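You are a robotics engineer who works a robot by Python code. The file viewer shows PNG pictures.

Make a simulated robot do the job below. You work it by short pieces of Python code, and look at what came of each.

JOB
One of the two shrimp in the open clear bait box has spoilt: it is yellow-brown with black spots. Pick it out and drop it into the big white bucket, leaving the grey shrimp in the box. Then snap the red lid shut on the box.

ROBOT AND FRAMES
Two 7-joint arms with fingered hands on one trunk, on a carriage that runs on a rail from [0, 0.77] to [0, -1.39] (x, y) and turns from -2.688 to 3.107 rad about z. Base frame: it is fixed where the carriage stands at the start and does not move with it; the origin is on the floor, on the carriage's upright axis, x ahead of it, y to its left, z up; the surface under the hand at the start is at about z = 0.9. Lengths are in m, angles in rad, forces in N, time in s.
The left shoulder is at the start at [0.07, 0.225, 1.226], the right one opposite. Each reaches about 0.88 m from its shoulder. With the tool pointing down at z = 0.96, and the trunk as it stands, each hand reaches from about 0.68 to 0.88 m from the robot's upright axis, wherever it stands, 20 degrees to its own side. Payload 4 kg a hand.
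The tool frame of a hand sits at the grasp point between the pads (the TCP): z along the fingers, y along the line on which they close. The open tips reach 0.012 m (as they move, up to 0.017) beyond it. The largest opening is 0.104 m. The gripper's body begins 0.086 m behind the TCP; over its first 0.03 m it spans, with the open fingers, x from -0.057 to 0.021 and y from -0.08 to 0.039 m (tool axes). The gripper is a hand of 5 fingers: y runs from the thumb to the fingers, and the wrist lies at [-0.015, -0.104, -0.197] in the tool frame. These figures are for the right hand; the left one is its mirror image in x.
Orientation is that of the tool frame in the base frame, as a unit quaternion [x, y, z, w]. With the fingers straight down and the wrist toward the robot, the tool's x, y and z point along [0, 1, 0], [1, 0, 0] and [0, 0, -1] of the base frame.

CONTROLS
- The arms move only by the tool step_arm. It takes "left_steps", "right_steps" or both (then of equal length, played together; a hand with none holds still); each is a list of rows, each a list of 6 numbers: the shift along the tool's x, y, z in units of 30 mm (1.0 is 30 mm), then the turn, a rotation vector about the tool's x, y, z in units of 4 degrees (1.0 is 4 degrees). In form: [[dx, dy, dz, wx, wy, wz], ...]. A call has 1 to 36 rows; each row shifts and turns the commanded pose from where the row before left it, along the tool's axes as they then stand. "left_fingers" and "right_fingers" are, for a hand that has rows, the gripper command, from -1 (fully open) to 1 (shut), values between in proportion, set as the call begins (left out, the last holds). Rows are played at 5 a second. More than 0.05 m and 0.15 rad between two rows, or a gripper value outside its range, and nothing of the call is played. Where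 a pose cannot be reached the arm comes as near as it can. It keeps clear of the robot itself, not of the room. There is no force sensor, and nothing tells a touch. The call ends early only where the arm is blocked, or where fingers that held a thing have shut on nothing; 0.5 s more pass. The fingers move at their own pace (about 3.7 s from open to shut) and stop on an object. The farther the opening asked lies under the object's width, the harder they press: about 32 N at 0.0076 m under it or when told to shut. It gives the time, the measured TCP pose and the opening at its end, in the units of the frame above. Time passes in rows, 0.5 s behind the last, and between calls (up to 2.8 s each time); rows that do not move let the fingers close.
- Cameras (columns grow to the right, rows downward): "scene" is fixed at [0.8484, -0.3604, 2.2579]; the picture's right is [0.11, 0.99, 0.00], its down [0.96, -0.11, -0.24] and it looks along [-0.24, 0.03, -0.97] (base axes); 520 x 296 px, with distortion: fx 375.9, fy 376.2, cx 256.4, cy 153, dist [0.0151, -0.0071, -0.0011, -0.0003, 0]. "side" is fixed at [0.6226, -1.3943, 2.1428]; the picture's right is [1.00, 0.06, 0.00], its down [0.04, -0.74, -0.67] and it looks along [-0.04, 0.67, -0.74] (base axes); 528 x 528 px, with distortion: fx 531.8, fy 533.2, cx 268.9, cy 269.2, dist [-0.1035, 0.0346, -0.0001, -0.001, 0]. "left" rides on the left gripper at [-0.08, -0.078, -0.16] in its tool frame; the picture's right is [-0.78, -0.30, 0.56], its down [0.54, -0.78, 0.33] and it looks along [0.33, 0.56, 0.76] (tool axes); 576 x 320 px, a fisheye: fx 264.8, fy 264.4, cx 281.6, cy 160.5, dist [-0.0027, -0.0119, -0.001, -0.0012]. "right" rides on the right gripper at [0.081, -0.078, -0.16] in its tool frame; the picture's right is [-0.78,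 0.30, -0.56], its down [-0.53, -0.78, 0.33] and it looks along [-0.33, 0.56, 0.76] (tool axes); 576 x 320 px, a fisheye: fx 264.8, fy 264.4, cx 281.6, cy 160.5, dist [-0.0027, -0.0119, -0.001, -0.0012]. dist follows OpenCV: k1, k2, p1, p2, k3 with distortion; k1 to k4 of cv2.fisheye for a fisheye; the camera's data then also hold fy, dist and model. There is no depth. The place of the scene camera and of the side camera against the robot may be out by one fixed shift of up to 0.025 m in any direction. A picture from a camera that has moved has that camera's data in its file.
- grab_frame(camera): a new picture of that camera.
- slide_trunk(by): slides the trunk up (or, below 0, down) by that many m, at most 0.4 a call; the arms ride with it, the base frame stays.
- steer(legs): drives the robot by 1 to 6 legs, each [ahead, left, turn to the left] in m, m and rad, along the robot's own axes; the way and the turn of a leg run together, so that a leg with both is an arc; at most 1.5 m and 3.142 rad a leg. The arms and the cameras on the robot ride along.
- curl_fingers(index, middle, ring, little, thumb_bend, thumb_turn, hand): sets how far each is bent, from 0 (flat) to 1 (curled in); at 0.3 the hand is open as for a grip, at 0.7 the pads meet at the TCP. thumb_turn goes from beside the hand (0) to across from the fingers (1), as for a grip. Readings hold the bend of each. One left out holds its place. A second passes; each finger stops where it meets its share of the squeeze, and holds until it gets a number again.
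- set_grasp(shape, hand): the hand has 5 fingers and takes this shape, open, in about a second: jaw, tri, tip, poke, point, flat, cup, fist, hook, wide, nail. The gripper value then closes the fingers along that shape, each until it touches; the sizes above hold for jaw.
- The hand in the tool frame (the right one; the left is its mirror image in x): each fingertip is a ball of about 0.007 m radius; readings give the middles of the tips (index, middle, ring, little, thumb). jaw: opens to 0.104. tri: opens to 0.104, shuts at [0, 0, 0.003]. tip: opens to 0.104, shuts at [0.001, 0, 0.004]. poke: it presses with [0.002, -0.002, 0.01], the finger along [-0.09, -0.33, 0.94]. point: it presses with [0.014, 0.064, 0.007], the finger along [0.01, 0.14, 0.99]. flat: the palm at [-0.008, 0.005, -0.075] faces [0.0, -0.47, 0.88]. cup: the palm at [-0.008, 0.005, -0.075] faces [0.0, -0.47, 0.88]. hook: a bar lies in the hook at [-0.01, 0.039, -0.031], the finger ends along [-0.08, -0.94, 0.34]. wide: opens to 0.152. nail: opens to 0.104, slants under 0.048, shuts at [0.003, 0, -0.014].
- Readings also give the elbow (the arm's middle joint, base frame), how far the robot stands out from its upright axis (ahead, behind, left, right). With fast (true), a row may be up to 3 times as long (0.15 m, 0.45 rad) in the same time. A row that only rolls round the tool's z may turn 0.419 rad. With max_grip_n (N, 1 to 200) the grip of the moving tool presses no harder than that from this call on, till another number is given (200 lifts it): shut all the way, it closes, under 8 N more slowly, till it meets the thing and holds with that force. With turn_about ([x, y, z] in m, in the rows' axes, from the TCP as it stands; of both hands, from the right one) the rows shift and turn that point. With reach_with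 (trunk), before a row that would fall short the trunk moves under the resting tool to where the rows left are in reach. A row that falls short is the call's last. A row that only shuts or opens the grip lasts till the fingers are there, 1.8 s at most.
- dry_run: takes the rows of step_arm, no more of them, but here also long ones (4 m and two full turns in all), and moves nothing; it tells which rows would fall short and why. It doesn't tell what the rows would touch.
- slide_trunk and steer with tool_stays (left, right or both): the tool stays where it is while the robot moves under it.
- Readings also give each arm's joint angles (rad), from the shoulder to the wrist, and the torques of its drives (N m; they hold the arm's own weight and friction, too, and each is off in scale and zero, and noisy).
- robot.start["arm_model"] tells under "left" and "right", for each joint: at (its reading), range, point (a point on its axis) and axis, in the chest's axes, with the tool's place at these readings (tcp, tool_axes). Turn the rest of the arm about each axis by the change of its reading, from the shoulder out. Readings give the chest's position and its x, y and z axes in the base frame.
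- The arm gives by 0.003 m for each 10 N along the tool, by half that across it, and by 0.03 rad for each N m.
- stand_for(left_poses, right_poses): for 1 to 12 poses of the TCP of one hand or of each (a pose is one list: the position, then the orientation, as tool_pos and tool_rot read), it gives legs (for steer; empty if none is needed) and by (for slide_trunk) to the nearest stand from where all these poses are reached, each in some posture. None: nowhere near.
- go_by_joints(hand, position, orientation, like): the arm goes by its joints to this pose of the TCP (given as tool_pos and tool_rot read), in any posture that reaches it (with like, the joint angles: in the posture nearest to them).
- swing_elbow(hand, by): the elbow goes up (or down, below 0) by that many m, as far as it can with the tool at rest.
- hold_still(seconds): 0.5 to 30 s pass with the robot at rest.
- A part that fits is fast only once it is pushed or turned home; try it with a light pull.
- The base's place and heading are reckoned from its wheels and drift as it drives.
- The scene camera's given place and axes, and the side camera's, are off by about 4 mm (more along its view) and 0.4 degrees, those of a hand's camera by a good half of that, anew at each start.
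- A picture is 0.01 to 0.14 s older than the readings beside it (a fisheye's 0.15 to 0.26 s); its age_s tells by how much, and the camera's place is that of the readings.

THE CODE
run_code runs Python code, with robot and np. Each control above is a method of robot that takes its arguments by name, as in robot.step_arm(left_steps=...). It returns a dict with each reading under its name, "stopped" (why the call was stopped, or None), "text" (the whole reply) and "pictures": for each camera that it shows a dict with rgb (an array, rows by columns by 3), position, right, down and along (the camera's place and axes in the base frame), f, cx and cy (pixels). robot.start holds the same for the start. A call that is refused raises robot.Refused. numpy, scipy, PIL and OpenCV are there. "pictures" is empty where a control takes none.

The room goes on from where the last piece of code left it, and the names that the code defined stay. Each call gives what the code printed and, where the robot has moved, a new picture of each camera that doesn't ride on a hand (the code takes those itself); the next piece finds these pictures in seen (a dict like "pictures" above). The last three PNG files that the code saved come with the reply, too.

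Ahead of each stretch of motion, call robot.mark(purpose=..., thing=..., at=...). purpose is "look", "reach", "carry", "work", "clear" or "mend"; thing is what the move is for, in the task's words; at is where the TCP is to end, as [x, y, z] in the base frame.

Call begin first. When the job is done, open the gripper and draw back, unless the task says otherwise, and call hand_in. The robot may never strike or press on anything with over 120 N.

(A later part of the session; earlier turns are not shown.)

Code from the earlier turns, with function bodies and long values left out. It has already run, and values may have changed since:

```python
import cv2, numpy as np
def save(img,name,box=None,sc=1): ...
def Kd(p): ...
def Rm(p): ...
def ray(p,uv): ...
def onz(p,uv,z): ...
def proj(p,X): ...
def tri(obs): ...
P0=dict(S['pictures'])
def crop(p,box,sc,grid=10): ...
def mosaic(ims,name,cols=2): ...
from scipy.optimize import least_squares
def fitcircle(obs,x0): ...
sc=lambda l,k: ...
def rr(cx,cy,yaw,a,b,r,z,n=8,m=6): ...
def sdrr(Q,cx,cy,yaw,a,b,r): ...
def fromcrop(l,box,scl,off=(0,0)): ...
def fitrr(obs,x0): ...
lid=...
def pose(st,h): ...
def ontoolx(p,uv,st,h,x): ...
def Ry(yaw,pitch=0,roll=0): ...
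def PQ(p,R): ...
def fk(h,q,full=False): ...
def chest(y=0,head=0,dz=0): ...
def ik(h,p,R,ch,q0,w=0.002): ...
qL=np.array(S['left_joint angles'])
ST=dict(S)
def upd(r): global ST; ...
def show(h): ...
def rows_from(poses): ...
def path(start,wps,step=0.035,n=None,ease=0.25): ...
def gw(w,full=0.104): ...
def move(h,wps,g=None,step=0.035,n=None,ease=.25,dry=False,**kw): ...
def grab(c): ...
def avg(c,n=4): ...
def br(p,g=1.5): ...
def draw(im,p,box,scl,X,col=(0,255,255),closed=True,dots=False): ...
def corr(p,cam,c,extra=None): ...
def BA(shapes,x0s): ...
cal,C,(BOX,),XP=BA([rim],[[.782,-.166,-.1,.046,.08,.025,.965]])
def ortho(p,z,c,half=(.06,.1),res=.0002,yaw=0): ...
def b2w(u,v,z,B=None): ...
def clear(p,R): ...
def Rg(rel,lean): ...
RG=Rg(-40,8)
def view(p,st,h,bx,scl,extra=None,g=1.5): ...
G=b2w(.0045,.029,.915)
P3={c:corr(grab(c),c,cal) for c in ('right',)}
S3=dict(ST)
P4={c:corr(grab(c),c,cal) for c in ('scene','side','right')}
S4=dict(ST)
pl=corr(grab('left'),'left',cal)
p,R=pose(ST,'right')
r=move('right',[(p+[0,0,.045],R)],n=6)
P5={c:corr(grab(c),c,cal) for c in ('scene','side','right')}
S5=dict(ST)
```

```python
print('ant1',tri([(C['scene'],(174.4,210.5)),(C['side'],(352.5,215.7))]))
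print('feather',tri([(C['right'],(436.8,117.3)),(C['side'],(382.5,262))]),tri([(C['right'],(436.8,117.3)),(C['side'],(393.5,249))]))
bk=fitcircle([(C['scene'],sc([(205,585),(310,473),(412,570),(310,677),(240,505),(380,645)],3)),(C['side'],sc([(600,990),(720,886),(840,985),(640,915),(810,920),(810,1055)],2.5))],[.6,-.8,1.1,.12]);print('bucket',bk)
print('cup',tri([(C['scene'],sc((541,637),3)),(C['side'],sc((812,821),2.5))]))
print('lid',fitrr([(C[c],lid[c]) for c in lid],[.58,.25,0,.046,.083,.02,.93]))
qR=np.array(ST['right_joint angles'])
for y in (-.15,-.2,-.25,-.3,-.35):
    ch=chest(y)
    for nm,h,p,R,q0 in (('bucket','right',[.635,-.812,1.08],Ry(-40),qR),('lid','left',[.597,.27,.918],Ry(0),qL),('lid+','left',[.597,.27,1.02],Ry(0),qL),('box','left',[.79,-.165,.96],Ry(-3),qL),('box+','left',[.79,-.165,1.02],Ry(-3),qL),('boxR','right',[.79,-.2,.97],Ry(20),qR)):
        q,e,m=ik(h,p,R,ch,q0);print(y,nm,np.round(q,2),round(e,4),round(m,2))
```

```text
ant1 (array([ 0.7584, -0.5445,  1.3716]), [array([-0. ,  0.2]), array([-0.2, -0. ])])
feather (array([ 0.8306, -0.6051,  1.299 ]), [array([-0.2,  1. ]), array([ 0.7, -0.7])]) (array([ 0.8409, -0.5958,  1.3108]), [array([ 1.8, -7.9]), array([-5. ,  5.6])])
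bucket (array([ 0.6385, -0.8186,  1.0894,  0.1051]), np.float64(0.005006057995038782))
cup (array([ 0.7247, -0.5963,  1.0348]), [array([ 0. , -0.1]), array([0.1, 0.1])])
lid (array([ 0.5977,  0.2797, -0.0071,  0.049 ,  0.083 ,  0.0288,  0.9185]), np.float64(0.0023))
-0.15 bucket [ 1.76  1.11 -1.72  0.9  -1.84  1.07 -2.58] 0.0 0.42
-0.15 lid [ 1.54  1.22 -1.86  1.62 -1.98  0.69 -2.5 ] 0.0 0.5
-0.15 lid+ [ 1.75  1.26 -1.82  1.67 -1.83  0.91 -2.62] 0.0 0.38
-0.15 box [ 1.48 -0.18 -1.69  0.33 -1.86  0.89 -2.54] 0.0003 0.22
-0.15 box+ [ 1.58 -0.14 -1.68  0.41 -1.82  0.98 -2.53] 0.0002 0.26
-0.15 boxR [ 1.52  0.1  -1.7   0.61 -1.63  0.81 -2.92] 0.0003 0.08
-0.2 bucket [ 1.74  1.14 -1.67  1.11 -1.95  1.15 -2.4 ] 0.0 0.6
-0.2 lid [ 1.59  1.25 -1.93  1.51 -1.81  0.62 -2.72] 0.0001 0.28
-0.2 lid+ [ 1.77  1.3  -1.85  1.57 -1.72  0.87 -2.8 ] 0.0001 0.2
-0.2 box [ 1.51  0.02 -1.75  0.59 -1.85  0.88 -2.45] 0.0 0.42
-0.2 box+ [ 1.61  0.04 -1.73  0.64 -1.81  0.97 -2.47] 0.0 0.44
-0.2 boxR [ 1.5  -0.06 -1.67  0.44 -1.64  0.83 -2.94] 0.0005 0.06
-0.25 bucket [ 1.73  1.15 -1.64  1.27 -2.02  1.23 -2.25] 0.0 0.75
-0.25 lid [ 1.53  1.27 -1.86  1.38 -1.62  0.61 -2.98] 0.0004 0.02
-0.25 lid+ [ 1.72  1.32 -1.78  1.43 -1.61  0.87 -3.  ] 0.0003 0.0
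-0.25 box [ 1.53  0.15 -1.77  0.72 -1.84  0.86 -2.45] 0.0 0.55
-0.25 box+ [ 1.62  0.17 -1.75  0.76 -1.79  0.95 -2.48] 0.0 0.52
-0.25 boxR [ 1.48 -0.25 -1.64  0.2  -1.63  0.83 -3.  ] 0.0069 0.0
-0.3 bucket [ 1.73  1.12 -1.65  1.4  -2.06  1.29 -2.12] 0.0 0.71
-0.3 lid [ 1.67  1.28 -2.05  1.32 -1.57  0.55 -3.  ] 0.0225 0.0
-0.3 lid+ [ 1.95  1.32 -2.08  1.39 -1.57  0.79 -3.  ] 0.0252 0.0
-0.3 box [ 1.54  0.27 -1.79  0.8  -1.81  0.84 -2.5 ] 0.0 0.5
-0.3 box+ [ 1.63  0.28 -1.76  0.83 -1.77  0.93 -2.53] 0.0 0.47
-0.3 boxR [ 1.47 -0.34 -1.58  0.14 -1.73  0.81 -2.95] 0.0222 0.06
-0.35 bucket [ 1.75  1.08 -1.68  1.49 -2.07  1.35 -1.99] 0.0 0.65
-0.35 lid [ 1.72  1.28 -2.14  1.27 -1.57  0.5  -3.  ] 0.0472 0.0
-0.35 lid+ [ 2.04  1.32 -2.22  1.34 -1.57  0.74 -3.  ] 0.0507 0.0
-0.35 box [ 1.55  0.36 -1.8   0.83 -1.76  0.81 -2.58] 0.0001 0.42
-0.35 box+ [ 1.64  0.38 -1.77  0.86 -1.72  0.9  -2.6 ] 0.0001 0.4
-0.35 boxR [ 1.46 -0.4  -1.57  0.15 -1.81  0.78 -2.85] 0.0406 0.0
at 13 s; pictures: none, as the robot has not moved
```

```python
robot.mark(purpose='carry',thing='spoilt shrimp',at=[.638,-.818,1.07])
p,R=pose(ST,'right')
wp=[(p+[-.005,0,.06],R),([.72,-.26,1.13],Ry(-40)),([.645,-.46,1.155],Ry(-40)),([.638,-.618,1.155],Ry(-40))]
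move('right',wp,dry=True,step=.04)
r=move('right',wp,step=.04)
pa=corr(grab('right'),'right',cal)
if not r['stopped']:
    r=upd(robot.steer(legs=[[0,-.2,0]]));show('right');show('left')
P6={c:corr(grab(c),c,cal) for c in ('scene','side','right','left')};S6=dict(ST)
im=crop(P6['right'],(0,0,576,320),2.3,50);draw(im,P6['right'],(0,0),2.3,rr(.6385,-.8186,0,.105,.105,.1049,1.089));mosaic([im],'a.png',1)
save(P6['left']['rgb'],'b.png',None,2.3)
```

```text
21 every row is in reach
right fingertips at the last pose, as now bent (base frame): [[0.648, -0.624, 1.15], [0.634, -0.625, 1.214], [0.622, -0.636, 1.22], [0.613, -0.644, 1.225], [0.634, -0.615, 1.151]]
right t 17.6 pos [ 0.6415 -0.619   1.1551] ypr [-39.6   0.   -0.4] w 0.0 q [1.665, 1.056, -1.272, 0.974, -2.103, 1.365, -2.581] tau [17.71, -1.84, 5.91, 1.16, -0.32, -0.61, -0.05] base [-0.0027, -0.0008, 0.0] [-0.0011, 0.0009, 1.226]
right t 19.8 pos [ 0.6391 -0.8196  1.1556] ypr [-39.9  -0.1  -0.2] w 0.0 q [1.665, 1.059, -1.272, 0.977, -2.101, 1.365, -2.58] tau [16.96, -1.19, 6.42, 1.35, -0.26, -0.54, -0.06] base [-0.0034, -0.1981, -0.002] [0.0005, -0.1999, 1.2257]
left t 19.8 pos [ 0.5694 -0.1339  1.349 ] ypr [-0.2  0.   0. ] w 0.1038 q [2.149, 0.398, -1.412, 1.41, -1.655, 1.691, -2.14] tau [12.26, -0.73, 6.27, -4.95, -0.61, -0.7, -0.17] base [-0.0034, -0.1981, -0.002] [0.0005, -0.1999, 1.2257]
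at 20 s; pictures: scene, side, a.png, b.png
```

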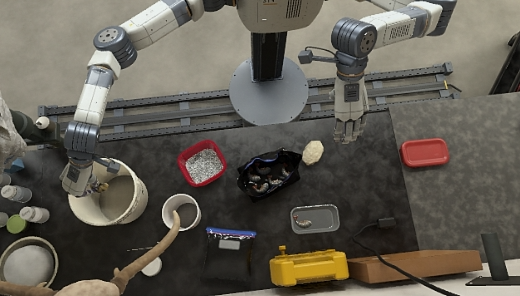

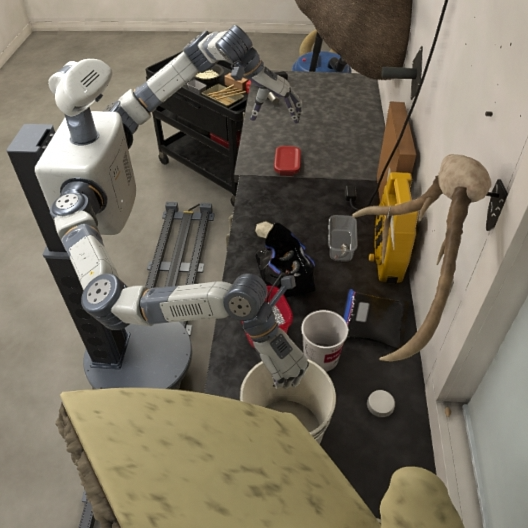

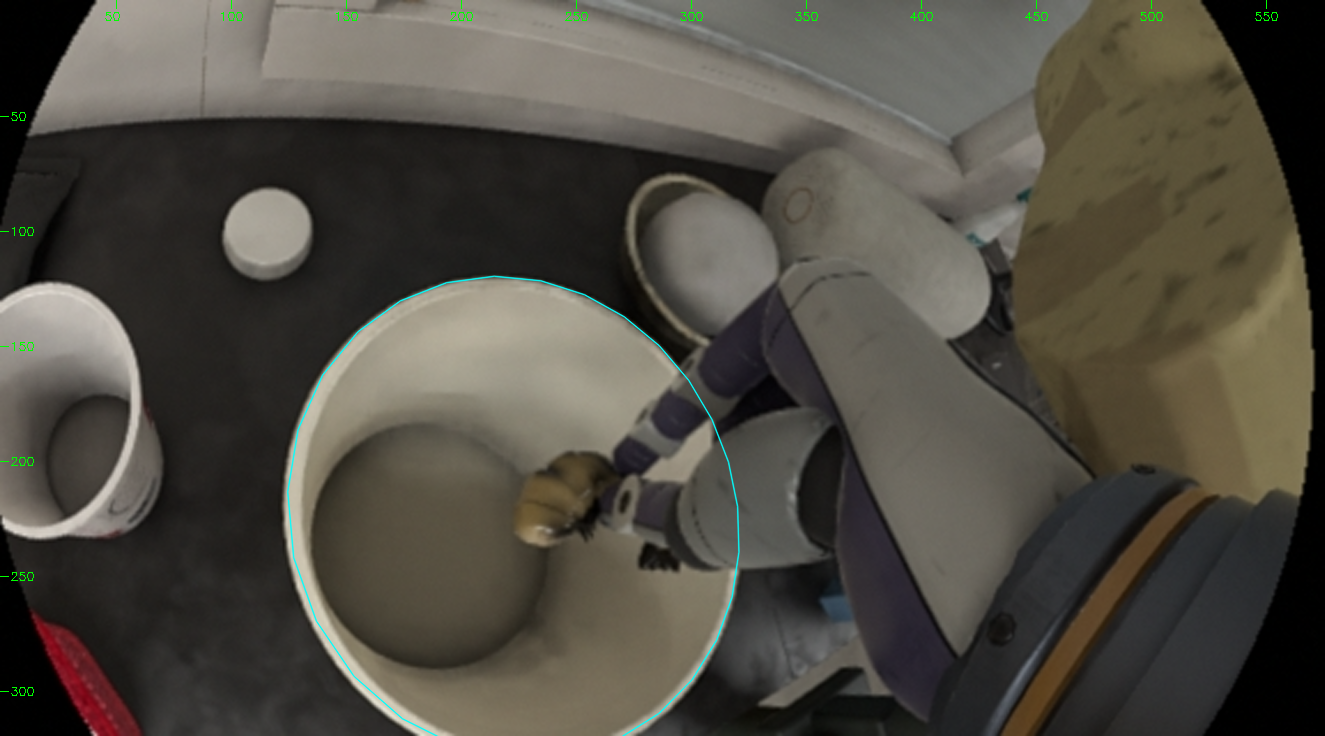

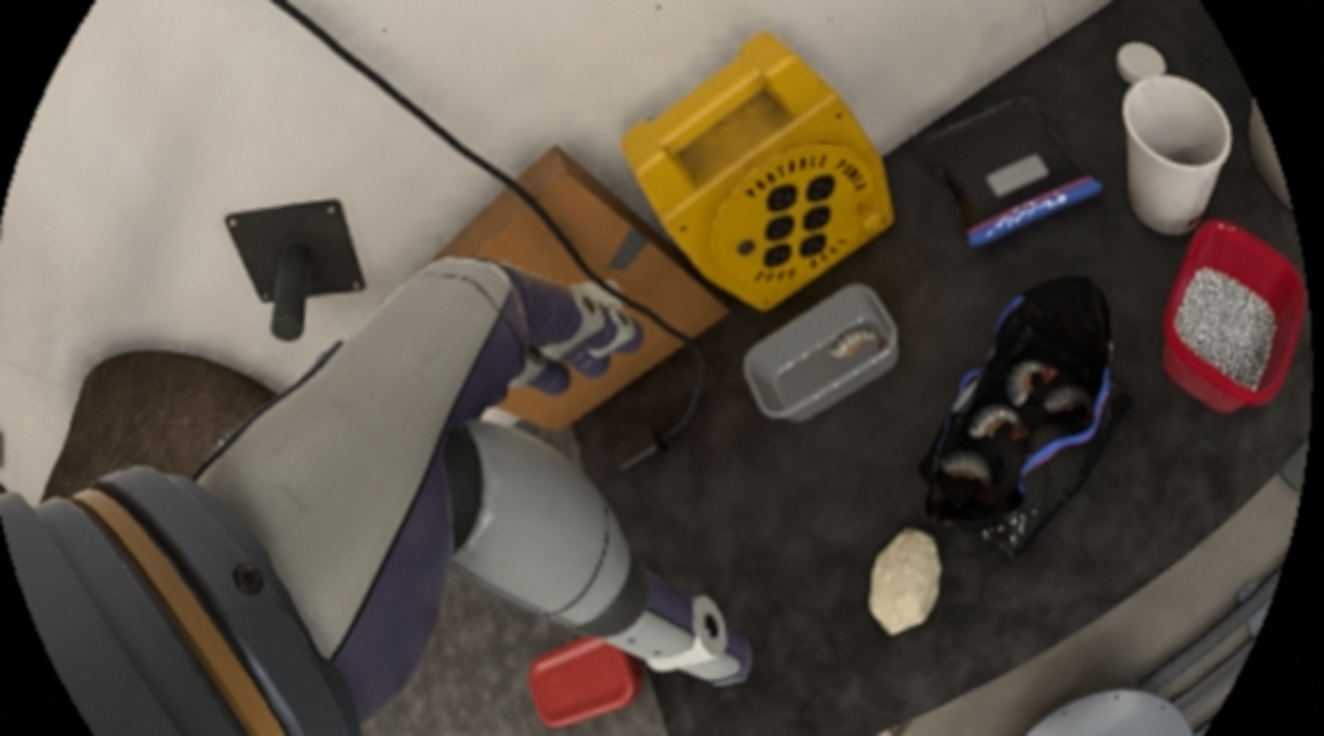

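```python
r=move('right',[([.639,-.818,1.065],Ry(-40))],step=.03)
robot.mark(purpose='clear',thing='spoilt shrimp',at=[.639,-.818,1.065])
upd(robot.step_arm(right_steps=[[0]*6],right_fingers=gw(.065)));show('right')
P7={c:corr(grab(c),c,cal) for c in ('scene','side','right')}
save(P7['right']['rgb'],'a.png',None,2.3)
mosaic([crop(P7['scene'],(55,140,165,240),6),crop(P7['side'],(230,330,350,450),5)],'b.png')
```

```text
right t 21.3 pos [ 0.6386 -0.8182  1.0659] ypr [-39.9  -0.1  -0.2] w 0.0 q [1.484, 1.121, -1.299, 1.072, -2.091, 1.203, -2.468] tau [16.15, 2.03, 6.98, 0.56, -0.33, -0.55, -0.03] base [-0.0034, -0.1982, -0.002] [0.0005, -0.2002, 1.2257]
right t 22.5 pos [ 0.6387 -0.8181  1.0659] ypr [-39.9  -0.1  -0.2] w 0.0648 q [1.484, 1.119, -1.299, 1.072, -2.091, 1.203, -2.468] tau [16.64, 1.63, 6.83, 0.72, -0.31, -0.46, -0.01] base [-0.0034, -0.1982, -0.002] [0.0004, -0.2002, 1.2257]
at 22 s; pictures: scene, side, a.png, b.png
```

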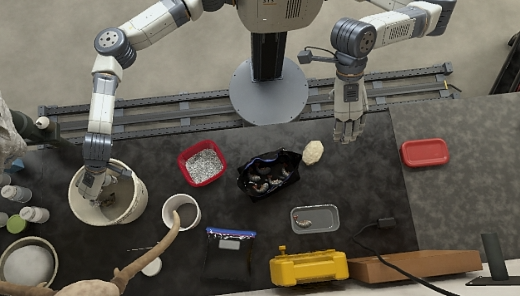

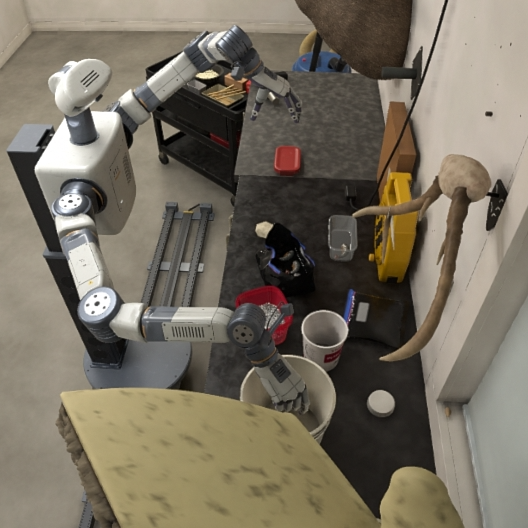

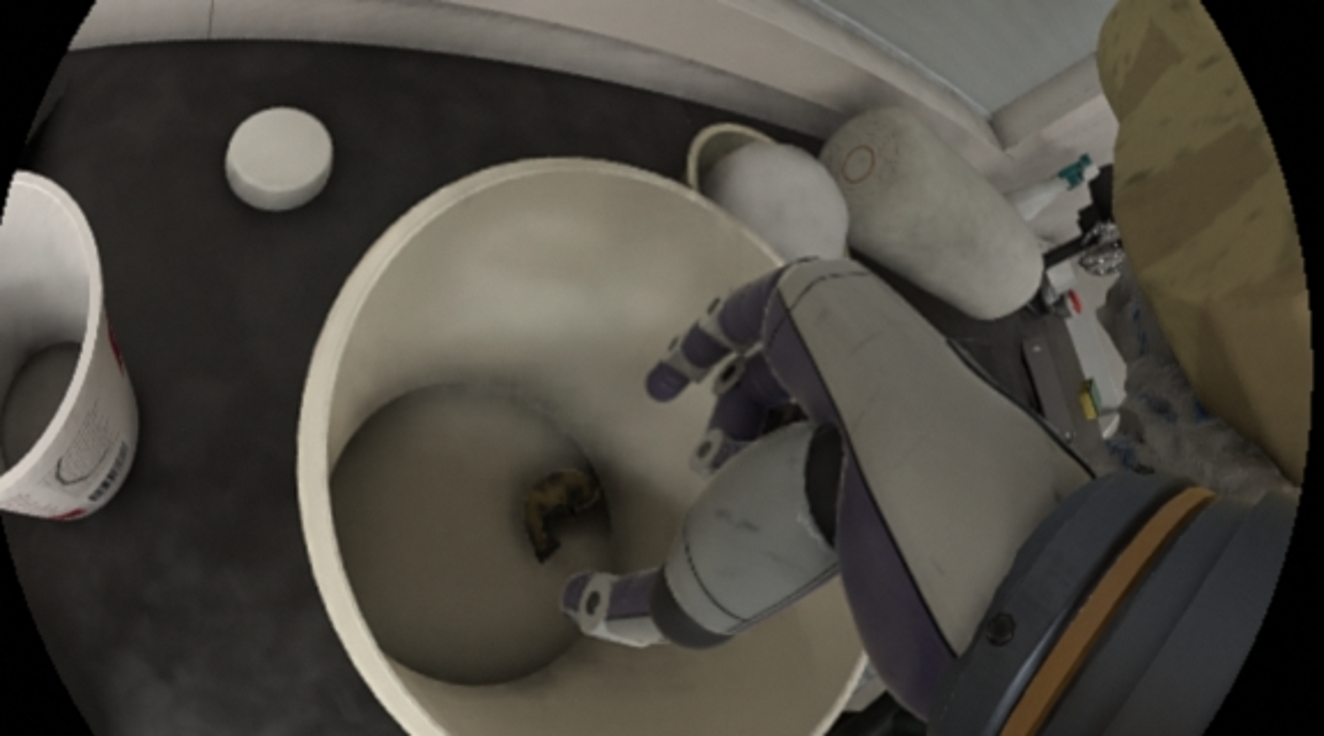

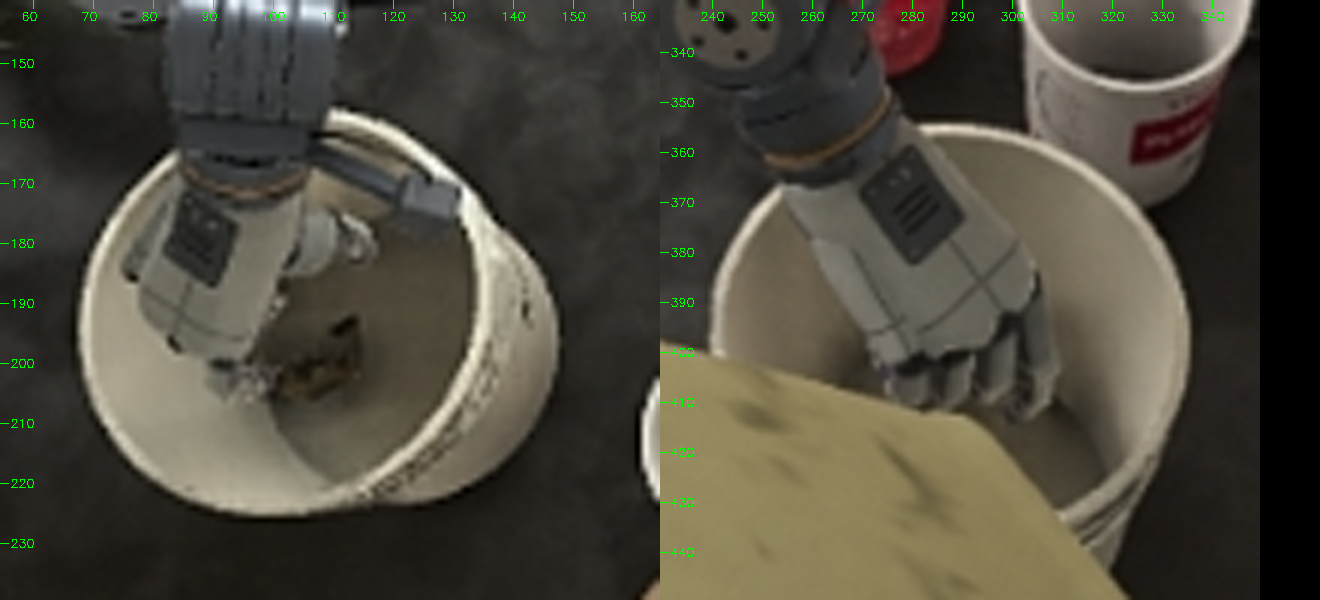

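```python
wpR=[([.63,-.805,1.15],Ry(-38)),([.60,-.66,1.185],Ry(-15)),([.59,-.50,1.185],Ry(12))]
wpL=[([.59,.14,1.17],Ry(0)),([.597,.274,1.0],Ry(0))]
move('right',wpR,dry=True,step=.042);move('left',wpL+[([.597,.274,.92],Ry(0))],dry=True,step=.042)
robot.mark(purpose='clear',thing='big white bucket',at=[.59,-.50,1.185])
r=move('right',wpR,step=.042)
robot.mark(purpose='reach',thing='red lid',at=[.597,.274,.922])
upd(robot.set_grasp(shape='wide',hand='left'));print(ST['left_width'],ST['left_fingertips'])
r=move('left',wpL,g=gw(.12,.152),step=.042);print(ST['left_bend'],ST['left_fingertips'])
R8={c:grab(c) for c in ('scene','side','right','left')};P8={c:corr(R8[c],c,cal) for c in R8};S8=dict(ST)
save(P8['left']['rgb'],'a.png',None,2.5);save(P8['right']['rgb'],'b.png',None,2.5)
```

```text
13 every row is in reach
right fingertips at the last pose, as now bent (base frame): [[0.629, -0.492, 1.181], [0.589, -0.51, 1.232], [0.588, -0.526, 1.24], [0.591, -0.538, 1.247], [0.55, -0.509, 1.181]]
20 every row is in reach
left fingertips at the last pose, as now bent (base frame): [[0.656, 0.268, 0.917], [0.657, 0.285, 0.916], [0.658, 0.302, 0.92], [0.655, 0.317, 0.939], [0.539, 0.274, 0.918]]
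right t 25.3 pos [ 0.5913 -0.5007  1.184 ] ypr [12.  -0.2 -0. ] w 0.065 q [1.637, 1.037, -1.185, 1.71, -1.761, 1.421, -2.695] tau [16.97, -0.53, 7.34, -1.04, -0.35, -0.47, -0.05] base [-0.0034, -0.1982, -0.002] [0.0004, -0.2001, 1.2253]
0.1488 [[-0.0061, 0.081, -0.0125], [0.0109, 0.0795, -0.0113], [0.0286, 0.0808, -0.0156], [0.0447, 0.0748, -0.0349], [0.0004, -0.0826, -0.0139]]
left t 30.3 pos [0.5976 0.2741 1.0001] ypr [-0.2  0.   0. ] w 0.1214 q [1.55, 1.307, -1.627, 1.555, -1.768, 0.871, -2.819] tau [9.42, 0.2, 8.24, -1.6, -0.27, -0.92, -0.09] base [-0.0034, -0.1982, -0.002] [0.0004, -0.2003, 1.2254]
[0.26, 0.26, 0.24, 0.2, 0.03, 0.98] [[-0.0061, 0.0663, -0.0021], [0.0109, 0.0669, -0.0008], [0.0282, 0.0679, -0.0038], [0.0437, 0.065, -0.0251], [-0.0006, -0.0663, -0.0035]]
at 30 s; pictures: scene, side, a.png, b.png
```

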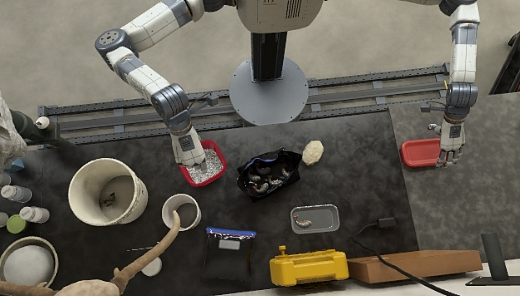

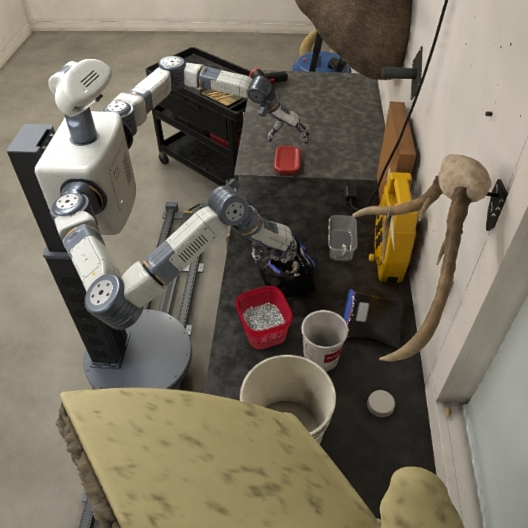

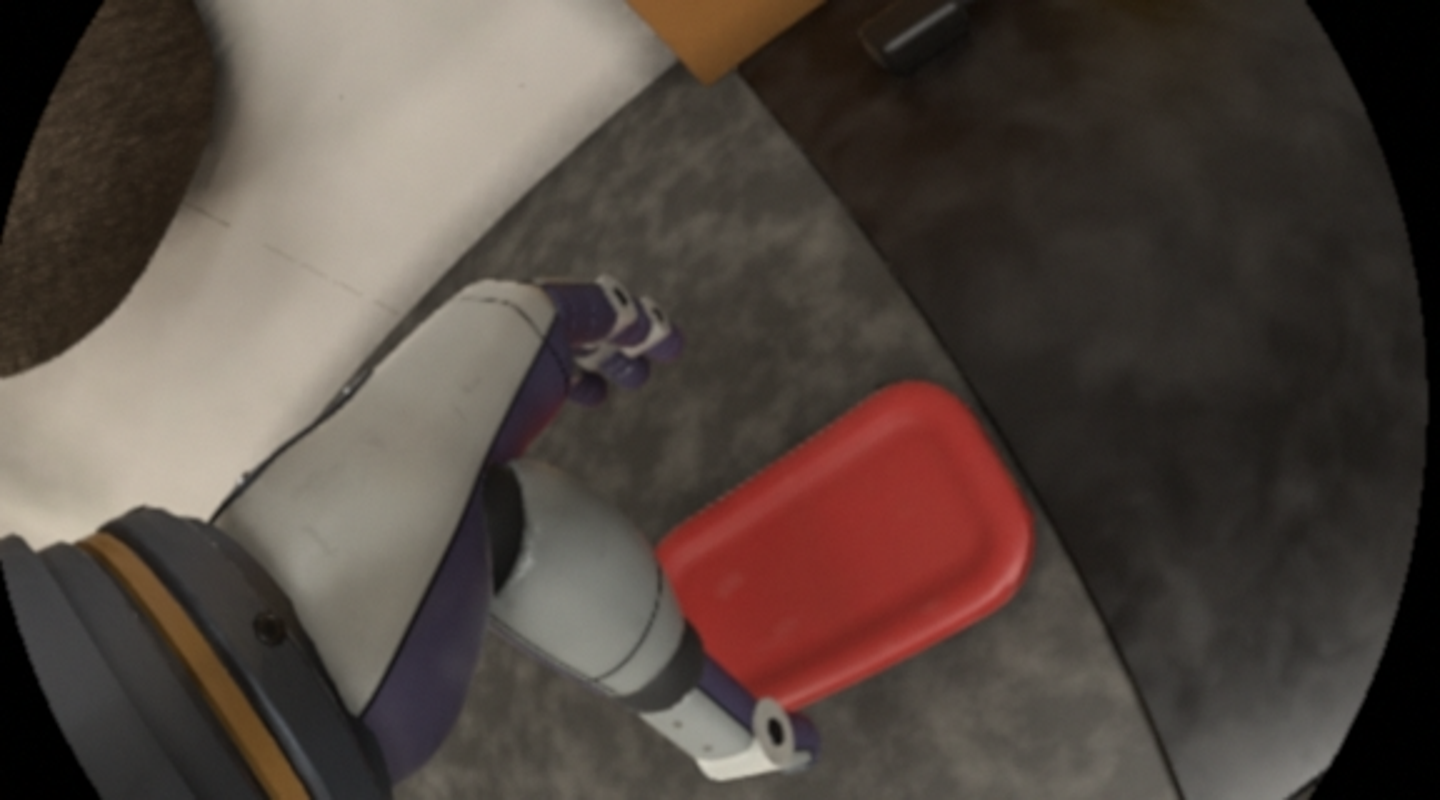

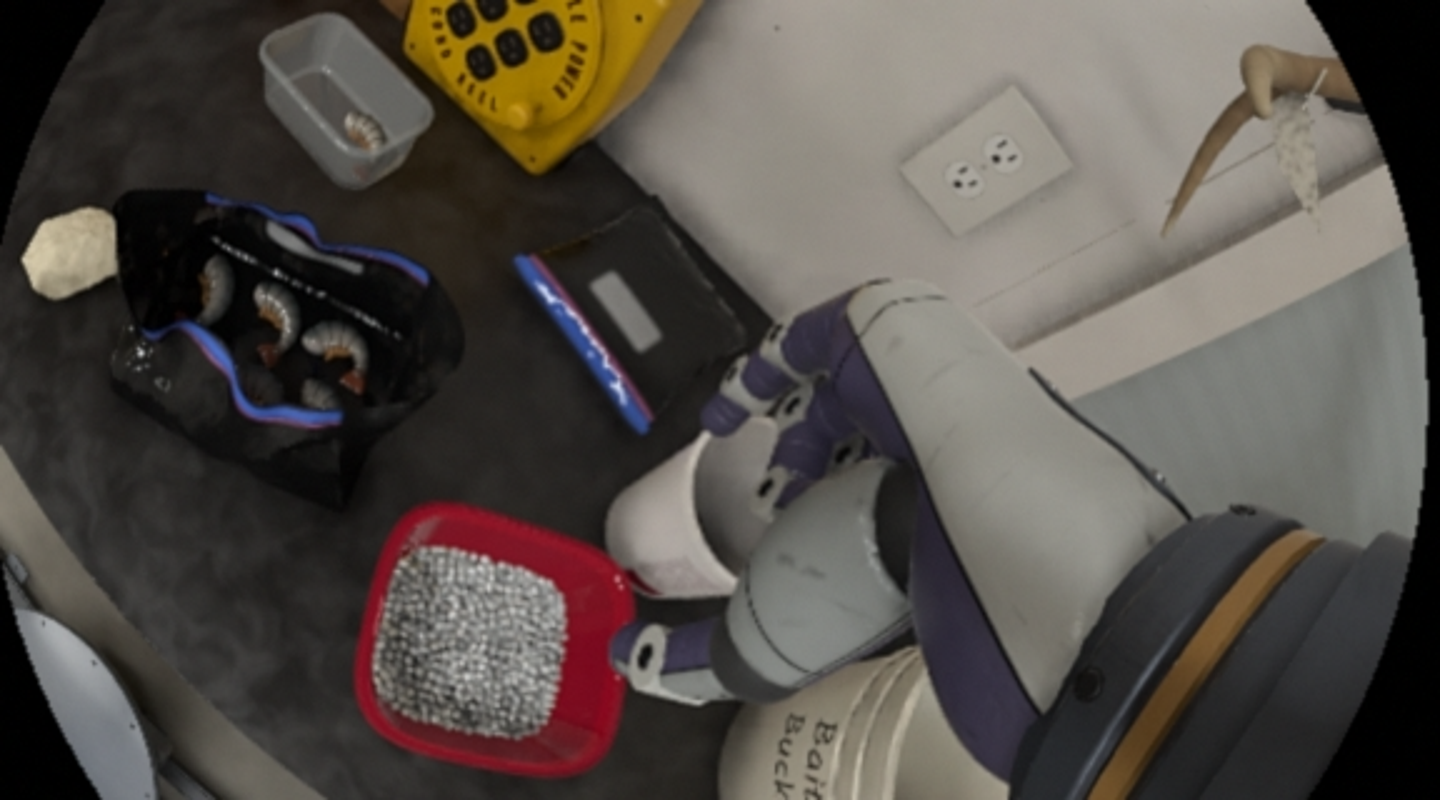

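```python
LID=np.array([0.5977,0.2797,-0.0071,0.049,0.083,0.0288,0.9185])
bx=(245,135,435,305);im=crop(br(P8['left'],1.5),bx,6.5);draw(im,P8['left'],bx,6.5,rr(*LID))
t,Rt=pose(S8,'left');draw(im,P8['left'],bx,6.5,t+np.array(S8['left_fingertips'])@Rt.T,dots=True)
mosaic([im],'a.png',1)
def gam(p,g=.6):
    q=dict(p);q['rgb']=(255*(p['rgb']/255.)**g).astype(np.uint8);return q
sdm=dict(C['side']);sdm['rgb']=np.mean([P0['side']['rgb'],P6['side']['rgb'],P7['side']['rgb']],0).astype(np.uint8)
scm=dict(C['scene']);scm['rgb']=np.mean([P0['scene']['rgb'],P6['scene']['rgb'],P7['scene']['rgb']],0).astype(np.uint8)
mosaic([crop(gam(sdm),(263,138,313,183),14),crop(gam(scm),(394,128,454,178),11.6),crop(gam(P6['left']),(225,270,285,320),11.6),crop(gam(C['right']),(0,40,50,90),12)],'b.png')
mosaic([crop(br(P8['scene']),(278,188,348,248),10),crop(br(P8['side']),(306,208,376,268),10),crop(br(P6['left']),(312,113,402,193),7.7),crop(br(P8['right']),(94,0,184,80),7.7)],'c.png')
```

```text
at 30 s; pictures: a.png, b.png, c.png
```

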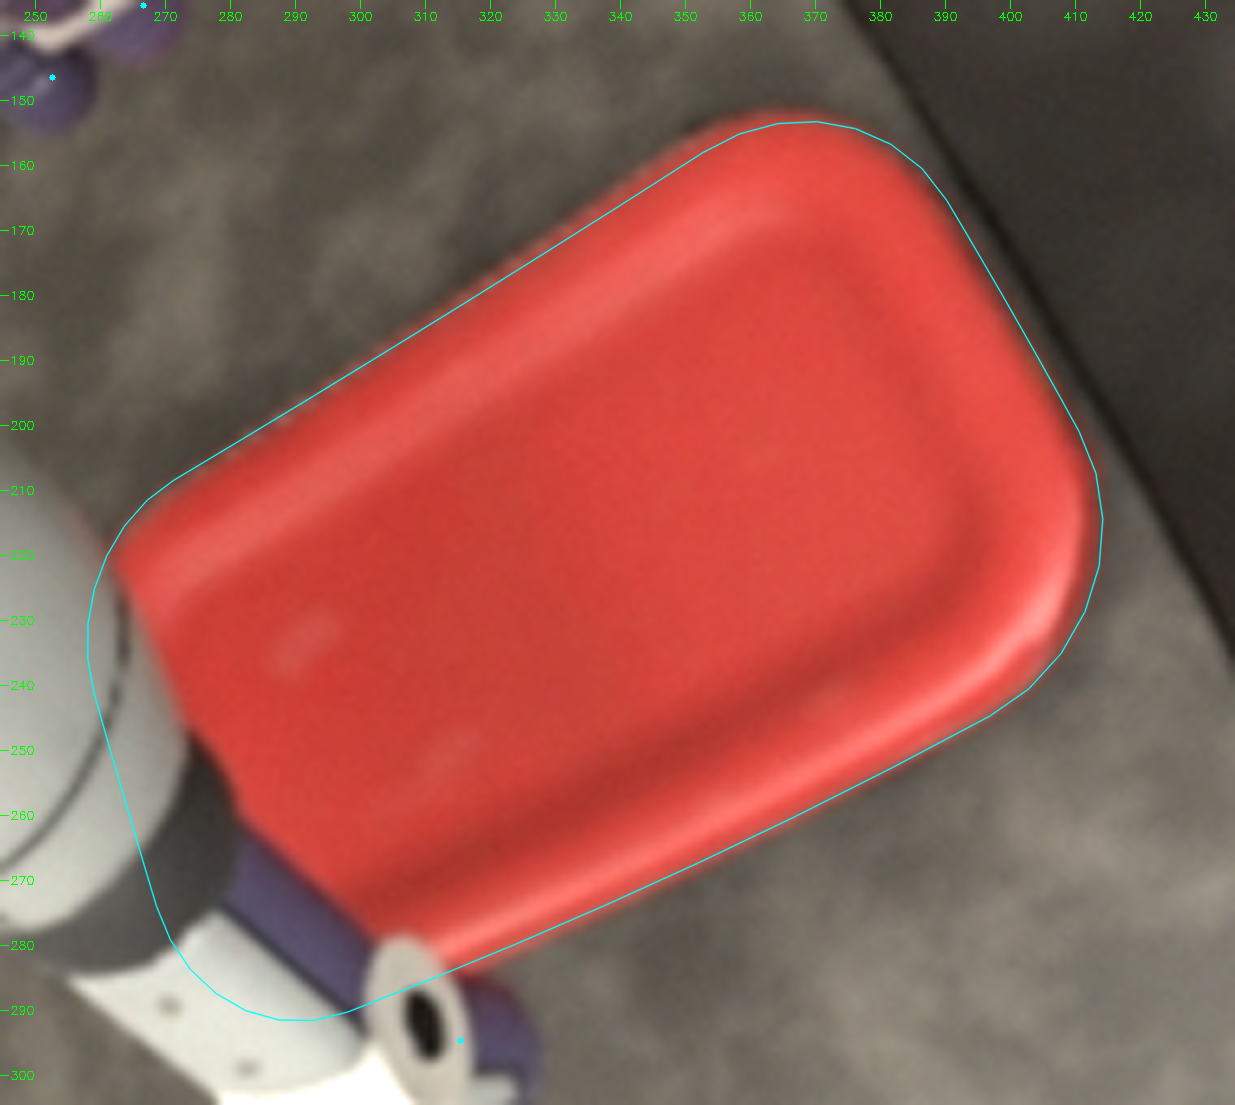

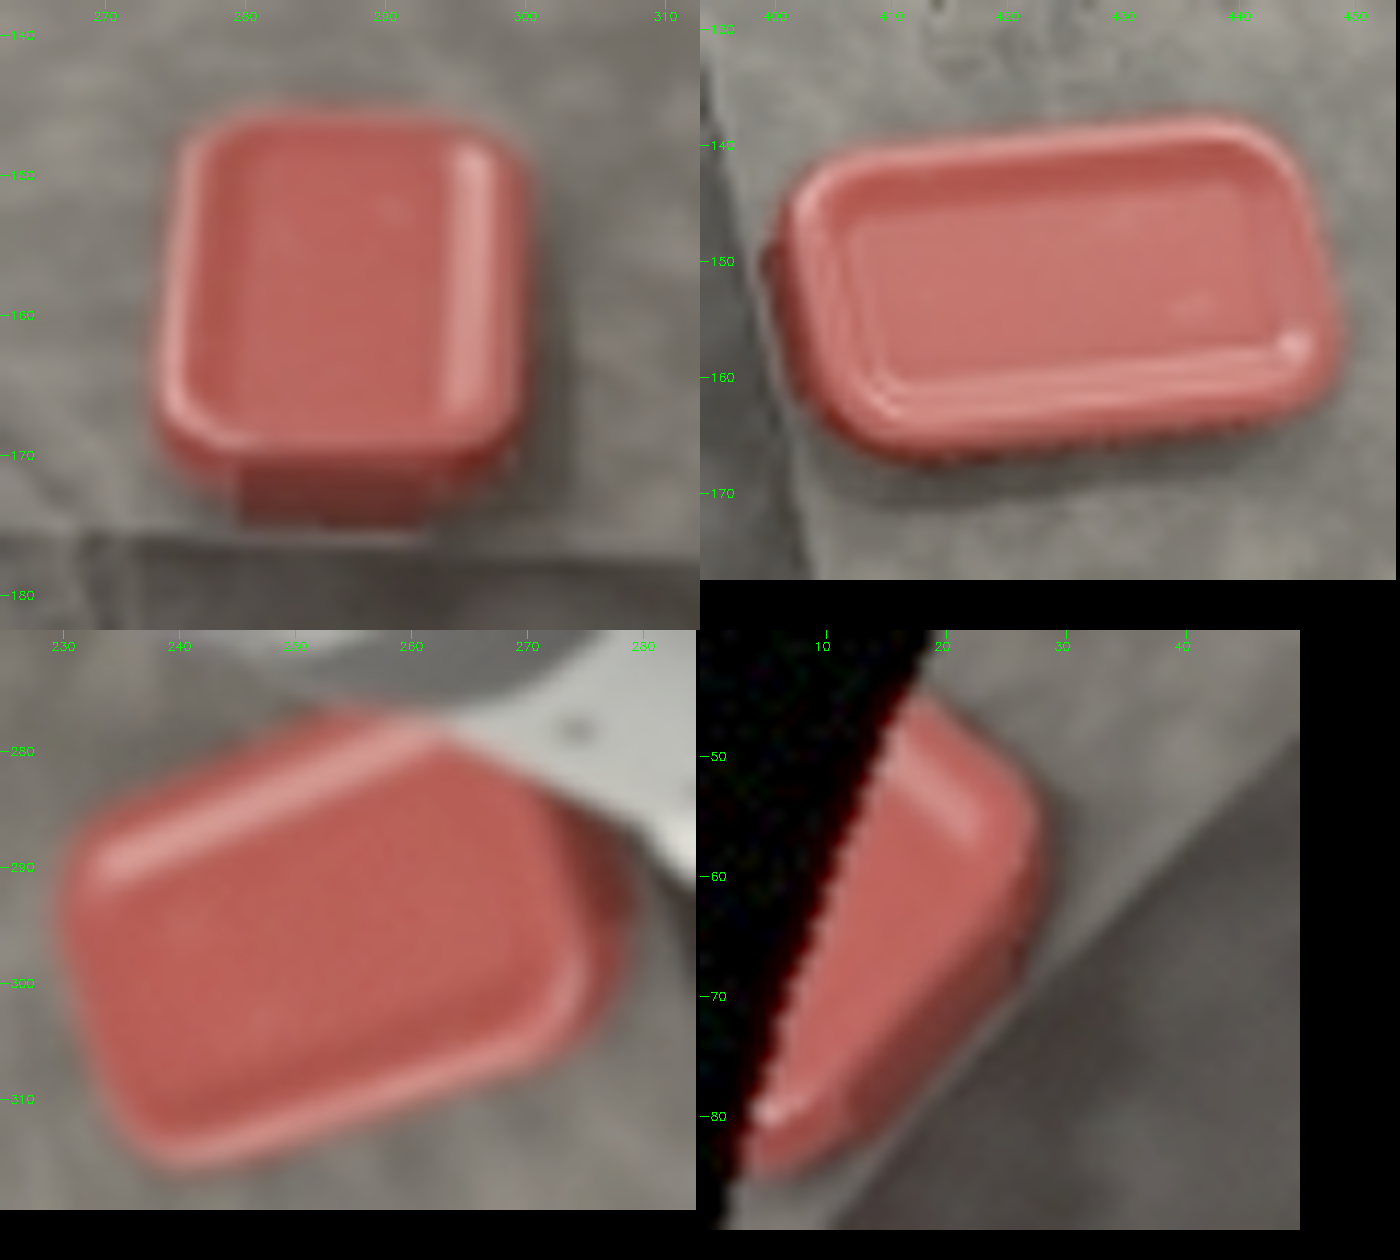

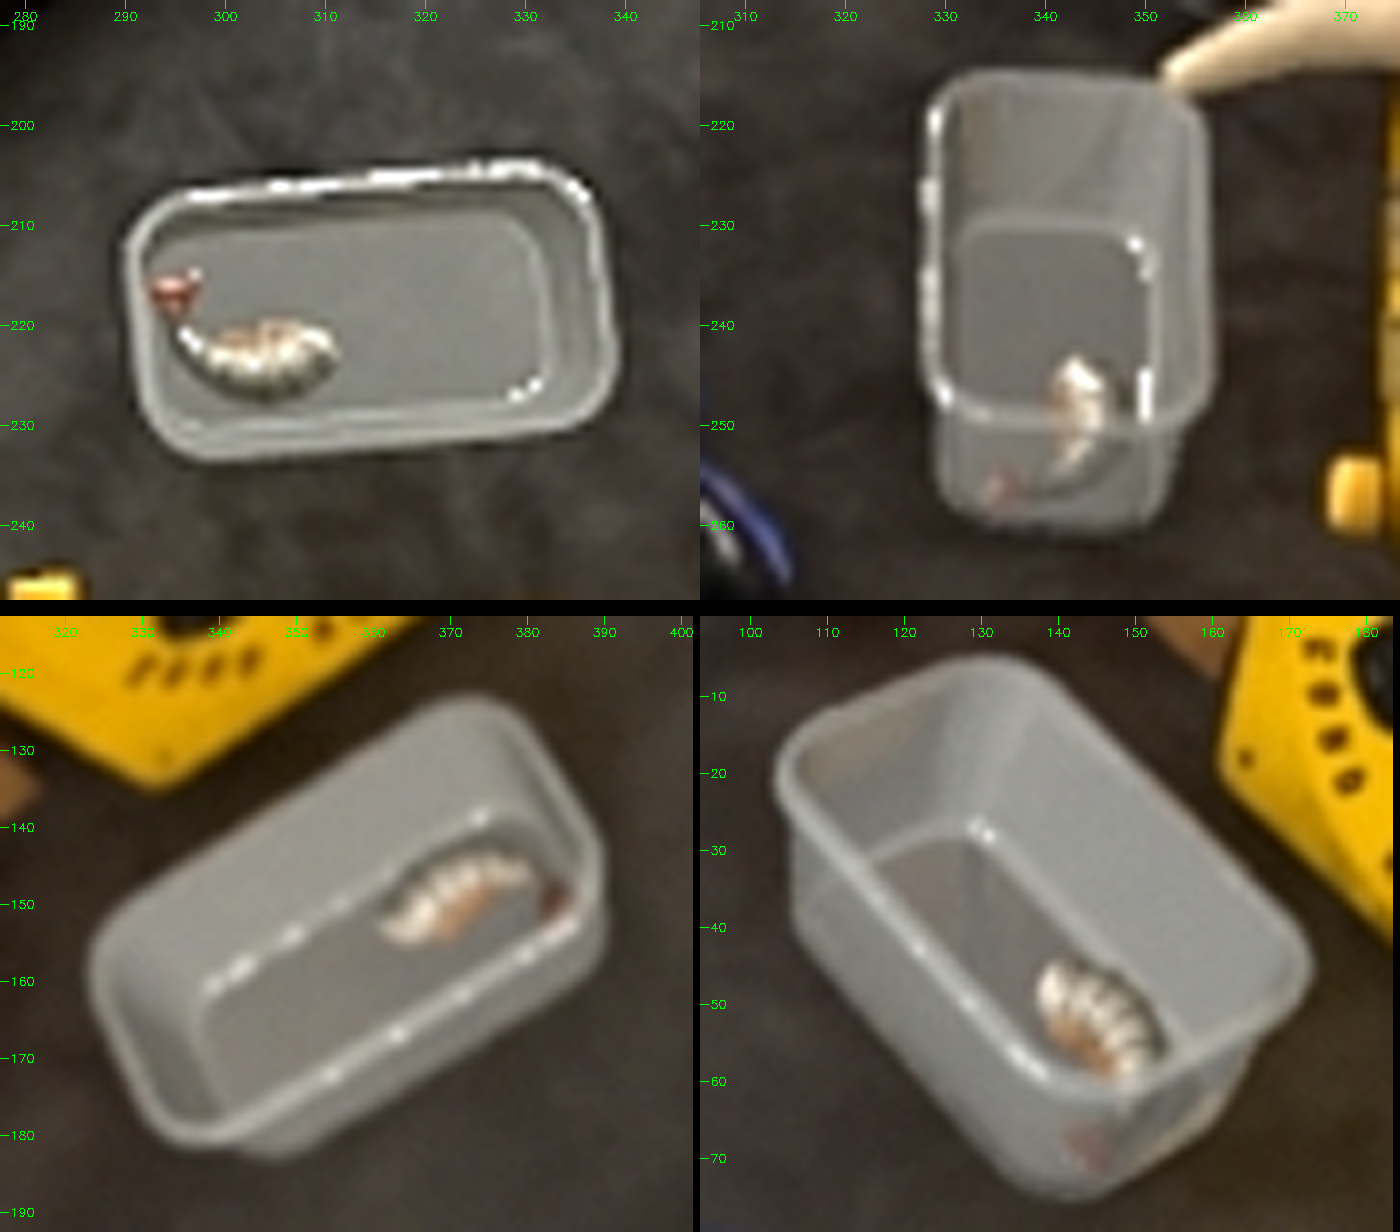

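```python
from scipy.spatial import ConvexHull
def redcont(p,bx,up=6,frac=.5):
    a=p['rgb'][bx[1]:bx[3],bx[0]:bx[2]].astype(np.float32)
    red=(a[...,0]-(a[...,1]+a[...,2])/2)/(a.sum(2)/3+25)
    red=cv2.resize(red,None,fx=up,fy=up,interpolation=cv2.INTER_CUBIC)
    th=frac*np.median(red[red>.45])+.02
    cs,_=cv2.findContours((red>th).astype(np.uint8),cv2.RETR_EXTERNAL,cv2.CHAIN_APPROX_NONE)
    c=np.vstack([k[:,0] for k in cs if len(k)>25*up])[::up].astype(float)
    return (c+.5)/up-.5+bx[:2]
def sdhull(uv,pts):
    E=ConvexHull(pts).equations;return (uv@E[:,:2].T+E[:,2]).max(1)
def lidpts(cx,cy,yaw,a,b,r,z1,z0):
    return np.vstack([rr(cx,cy,yaw,a-.0015,b-.0015,r-.0015,z1,10,0),rr(cx,cy,yaw,a,b,r,z1-.002,10,0),rr(cx,cy,yaw,a,b,r,z0,10,0)])
def silres(p,rays,X):
    d=X-p['position'];ax=d.mean(0);ax/=np.linalg.norm(ax);e1=np.cross(ax,[1,0,0]);e1/=np.linalg.norm(e1);e2=np.cross(ax,e1)
    g=lambda v:np.c_[v@e1,v@e2]/(v@ax)[:,None]
    return sdhull(g(rays),g(d))*p['f']
views=[('l8',P8['left'],(245,135,435,305)),('side',sdm,(263,138,313,183)),('scene',scm,(394,128,454,178)),('l6',P6['left'],(225,270,285,320)),('l0',C['left'],(275,230,365,310))]
x0=np.array([.598,.28,-.01,.049,.083,.027,.924,.912]);obs=[]
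for n,p,bx in views:
    c=redcont(p,bx);k=np.abs(silres(p,ray(p,c),lidpts(*x0)))<(4.5 if n=='l8' else 1.8)
    if n=='side': k&=~((c[:,1]>170)&(c[:,0]>278)&(c[:,0]<295))
    if n=='scene': k&=~((c[:,0]<404)&(c[:,1]>147)&(c[:,1]<164))
    if n=='l6': k&=~((c[:,0]>256)&(c[:,1]<297))
    if n=='l0': k&=~((c[:,0]>333)&(c[:,1]<268))
    obs.append((p,c[k],ray(p,c[k]),bx))
def f(x):
    r=[silres(p,ry,lidpts(*x[:8]))-x[8] for p,c,ry,bx in obs];return np.r_[np.concatenate(r),x[8]*3]
s=least_squares(f,np.r_[x0,0],loss='soft_l1',f_scale=.4,x_scale=[.003]*8+[1]);print(s.x,np.sqrt(np.mean(s.fun**2)));LF=s.x[:8]
ims=[]
for p,c,ry,bx in obs[:4]:
    scl=650/max(bx[2]-bx[0],bx[3]-bx[1]);im=crop(gam(p),bx,scl)
    draw(im,p,bx,scl,rr(*LF[:7]));draw(im,p,bx,scl,rr(*LF[:6],LF[7]),(255,255,0));draw(im,p,bx,scl,rr(*LF[:6],.9),(0,0,255))
    for a in (c-bx[:2]+.5)*scl: cv2.circle(im,(int(a[0]),int(a[1])),1,(0,255,0),-1)
    ims.append(im)
mosaic(ims,'a.png')
rim2=[(P8['scene'],fromcrop([(125,270),(133,370),(200,188),(350,172),(500,157),(610,250),(620,350),(230,463),(380,453),(530,437),(145,208),(580,177),(600,410),(160,445)],(278,188),10)),
(P8['side'],fromcrop([(1000,68),(1120,72),(1211,170),(1216,350),(922,150),(919,330),(945,85),(1192,97)],(306,208),10,(700,0))),
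(P6['left'],fromcrop([(150,880),(280,795),(410,712),(470,695),(540,735),(585,810),(86,970),(105,1040),(140,1110)],(312,113),7.7,(0,616))),
(P8['right'],fromcrop([(774,775),(810,720),(900,676),(990,654),(1060,685),(1160,785),(1270,893),(1314,965),(1285,1015)],(94,0),7.7,(700,616)))]
BOX0=BOX.copy()
for o in [[k] for k in rim2]+[rim2]:
    s=least_squares(lambda x:np.concatenate([sdrr(onz(p,uv,BOX0[6]),*x,*BOX0[3:6])-.0008 for p,uv in o]),BOX0[:3]);print(s.x,np.abs(s.fun).max())
BOX=np.r_[s.x,BOX0[3:]]
```

```text
[0.5989 0.2808 0.0202 0.0498 0.0836 0.0304 0.9178 0.9091 0.1027] 0.5091000569253948
[ 0.7901 -0.1595 -0.0198] 0.0015479311176582141
[ 0.7908 -0.1593 -0.0314] 0.0011540993944652383
[ 0.7938 -0.154  -0.031 ] 0.0013608206841857853
[ 0.79   -0.1605 -0.0292] 0.0015078909530836702
[ 0.791  -0.1581 -0.0284] 0.005539295680095141
at 30 s; pictures: a.png
```

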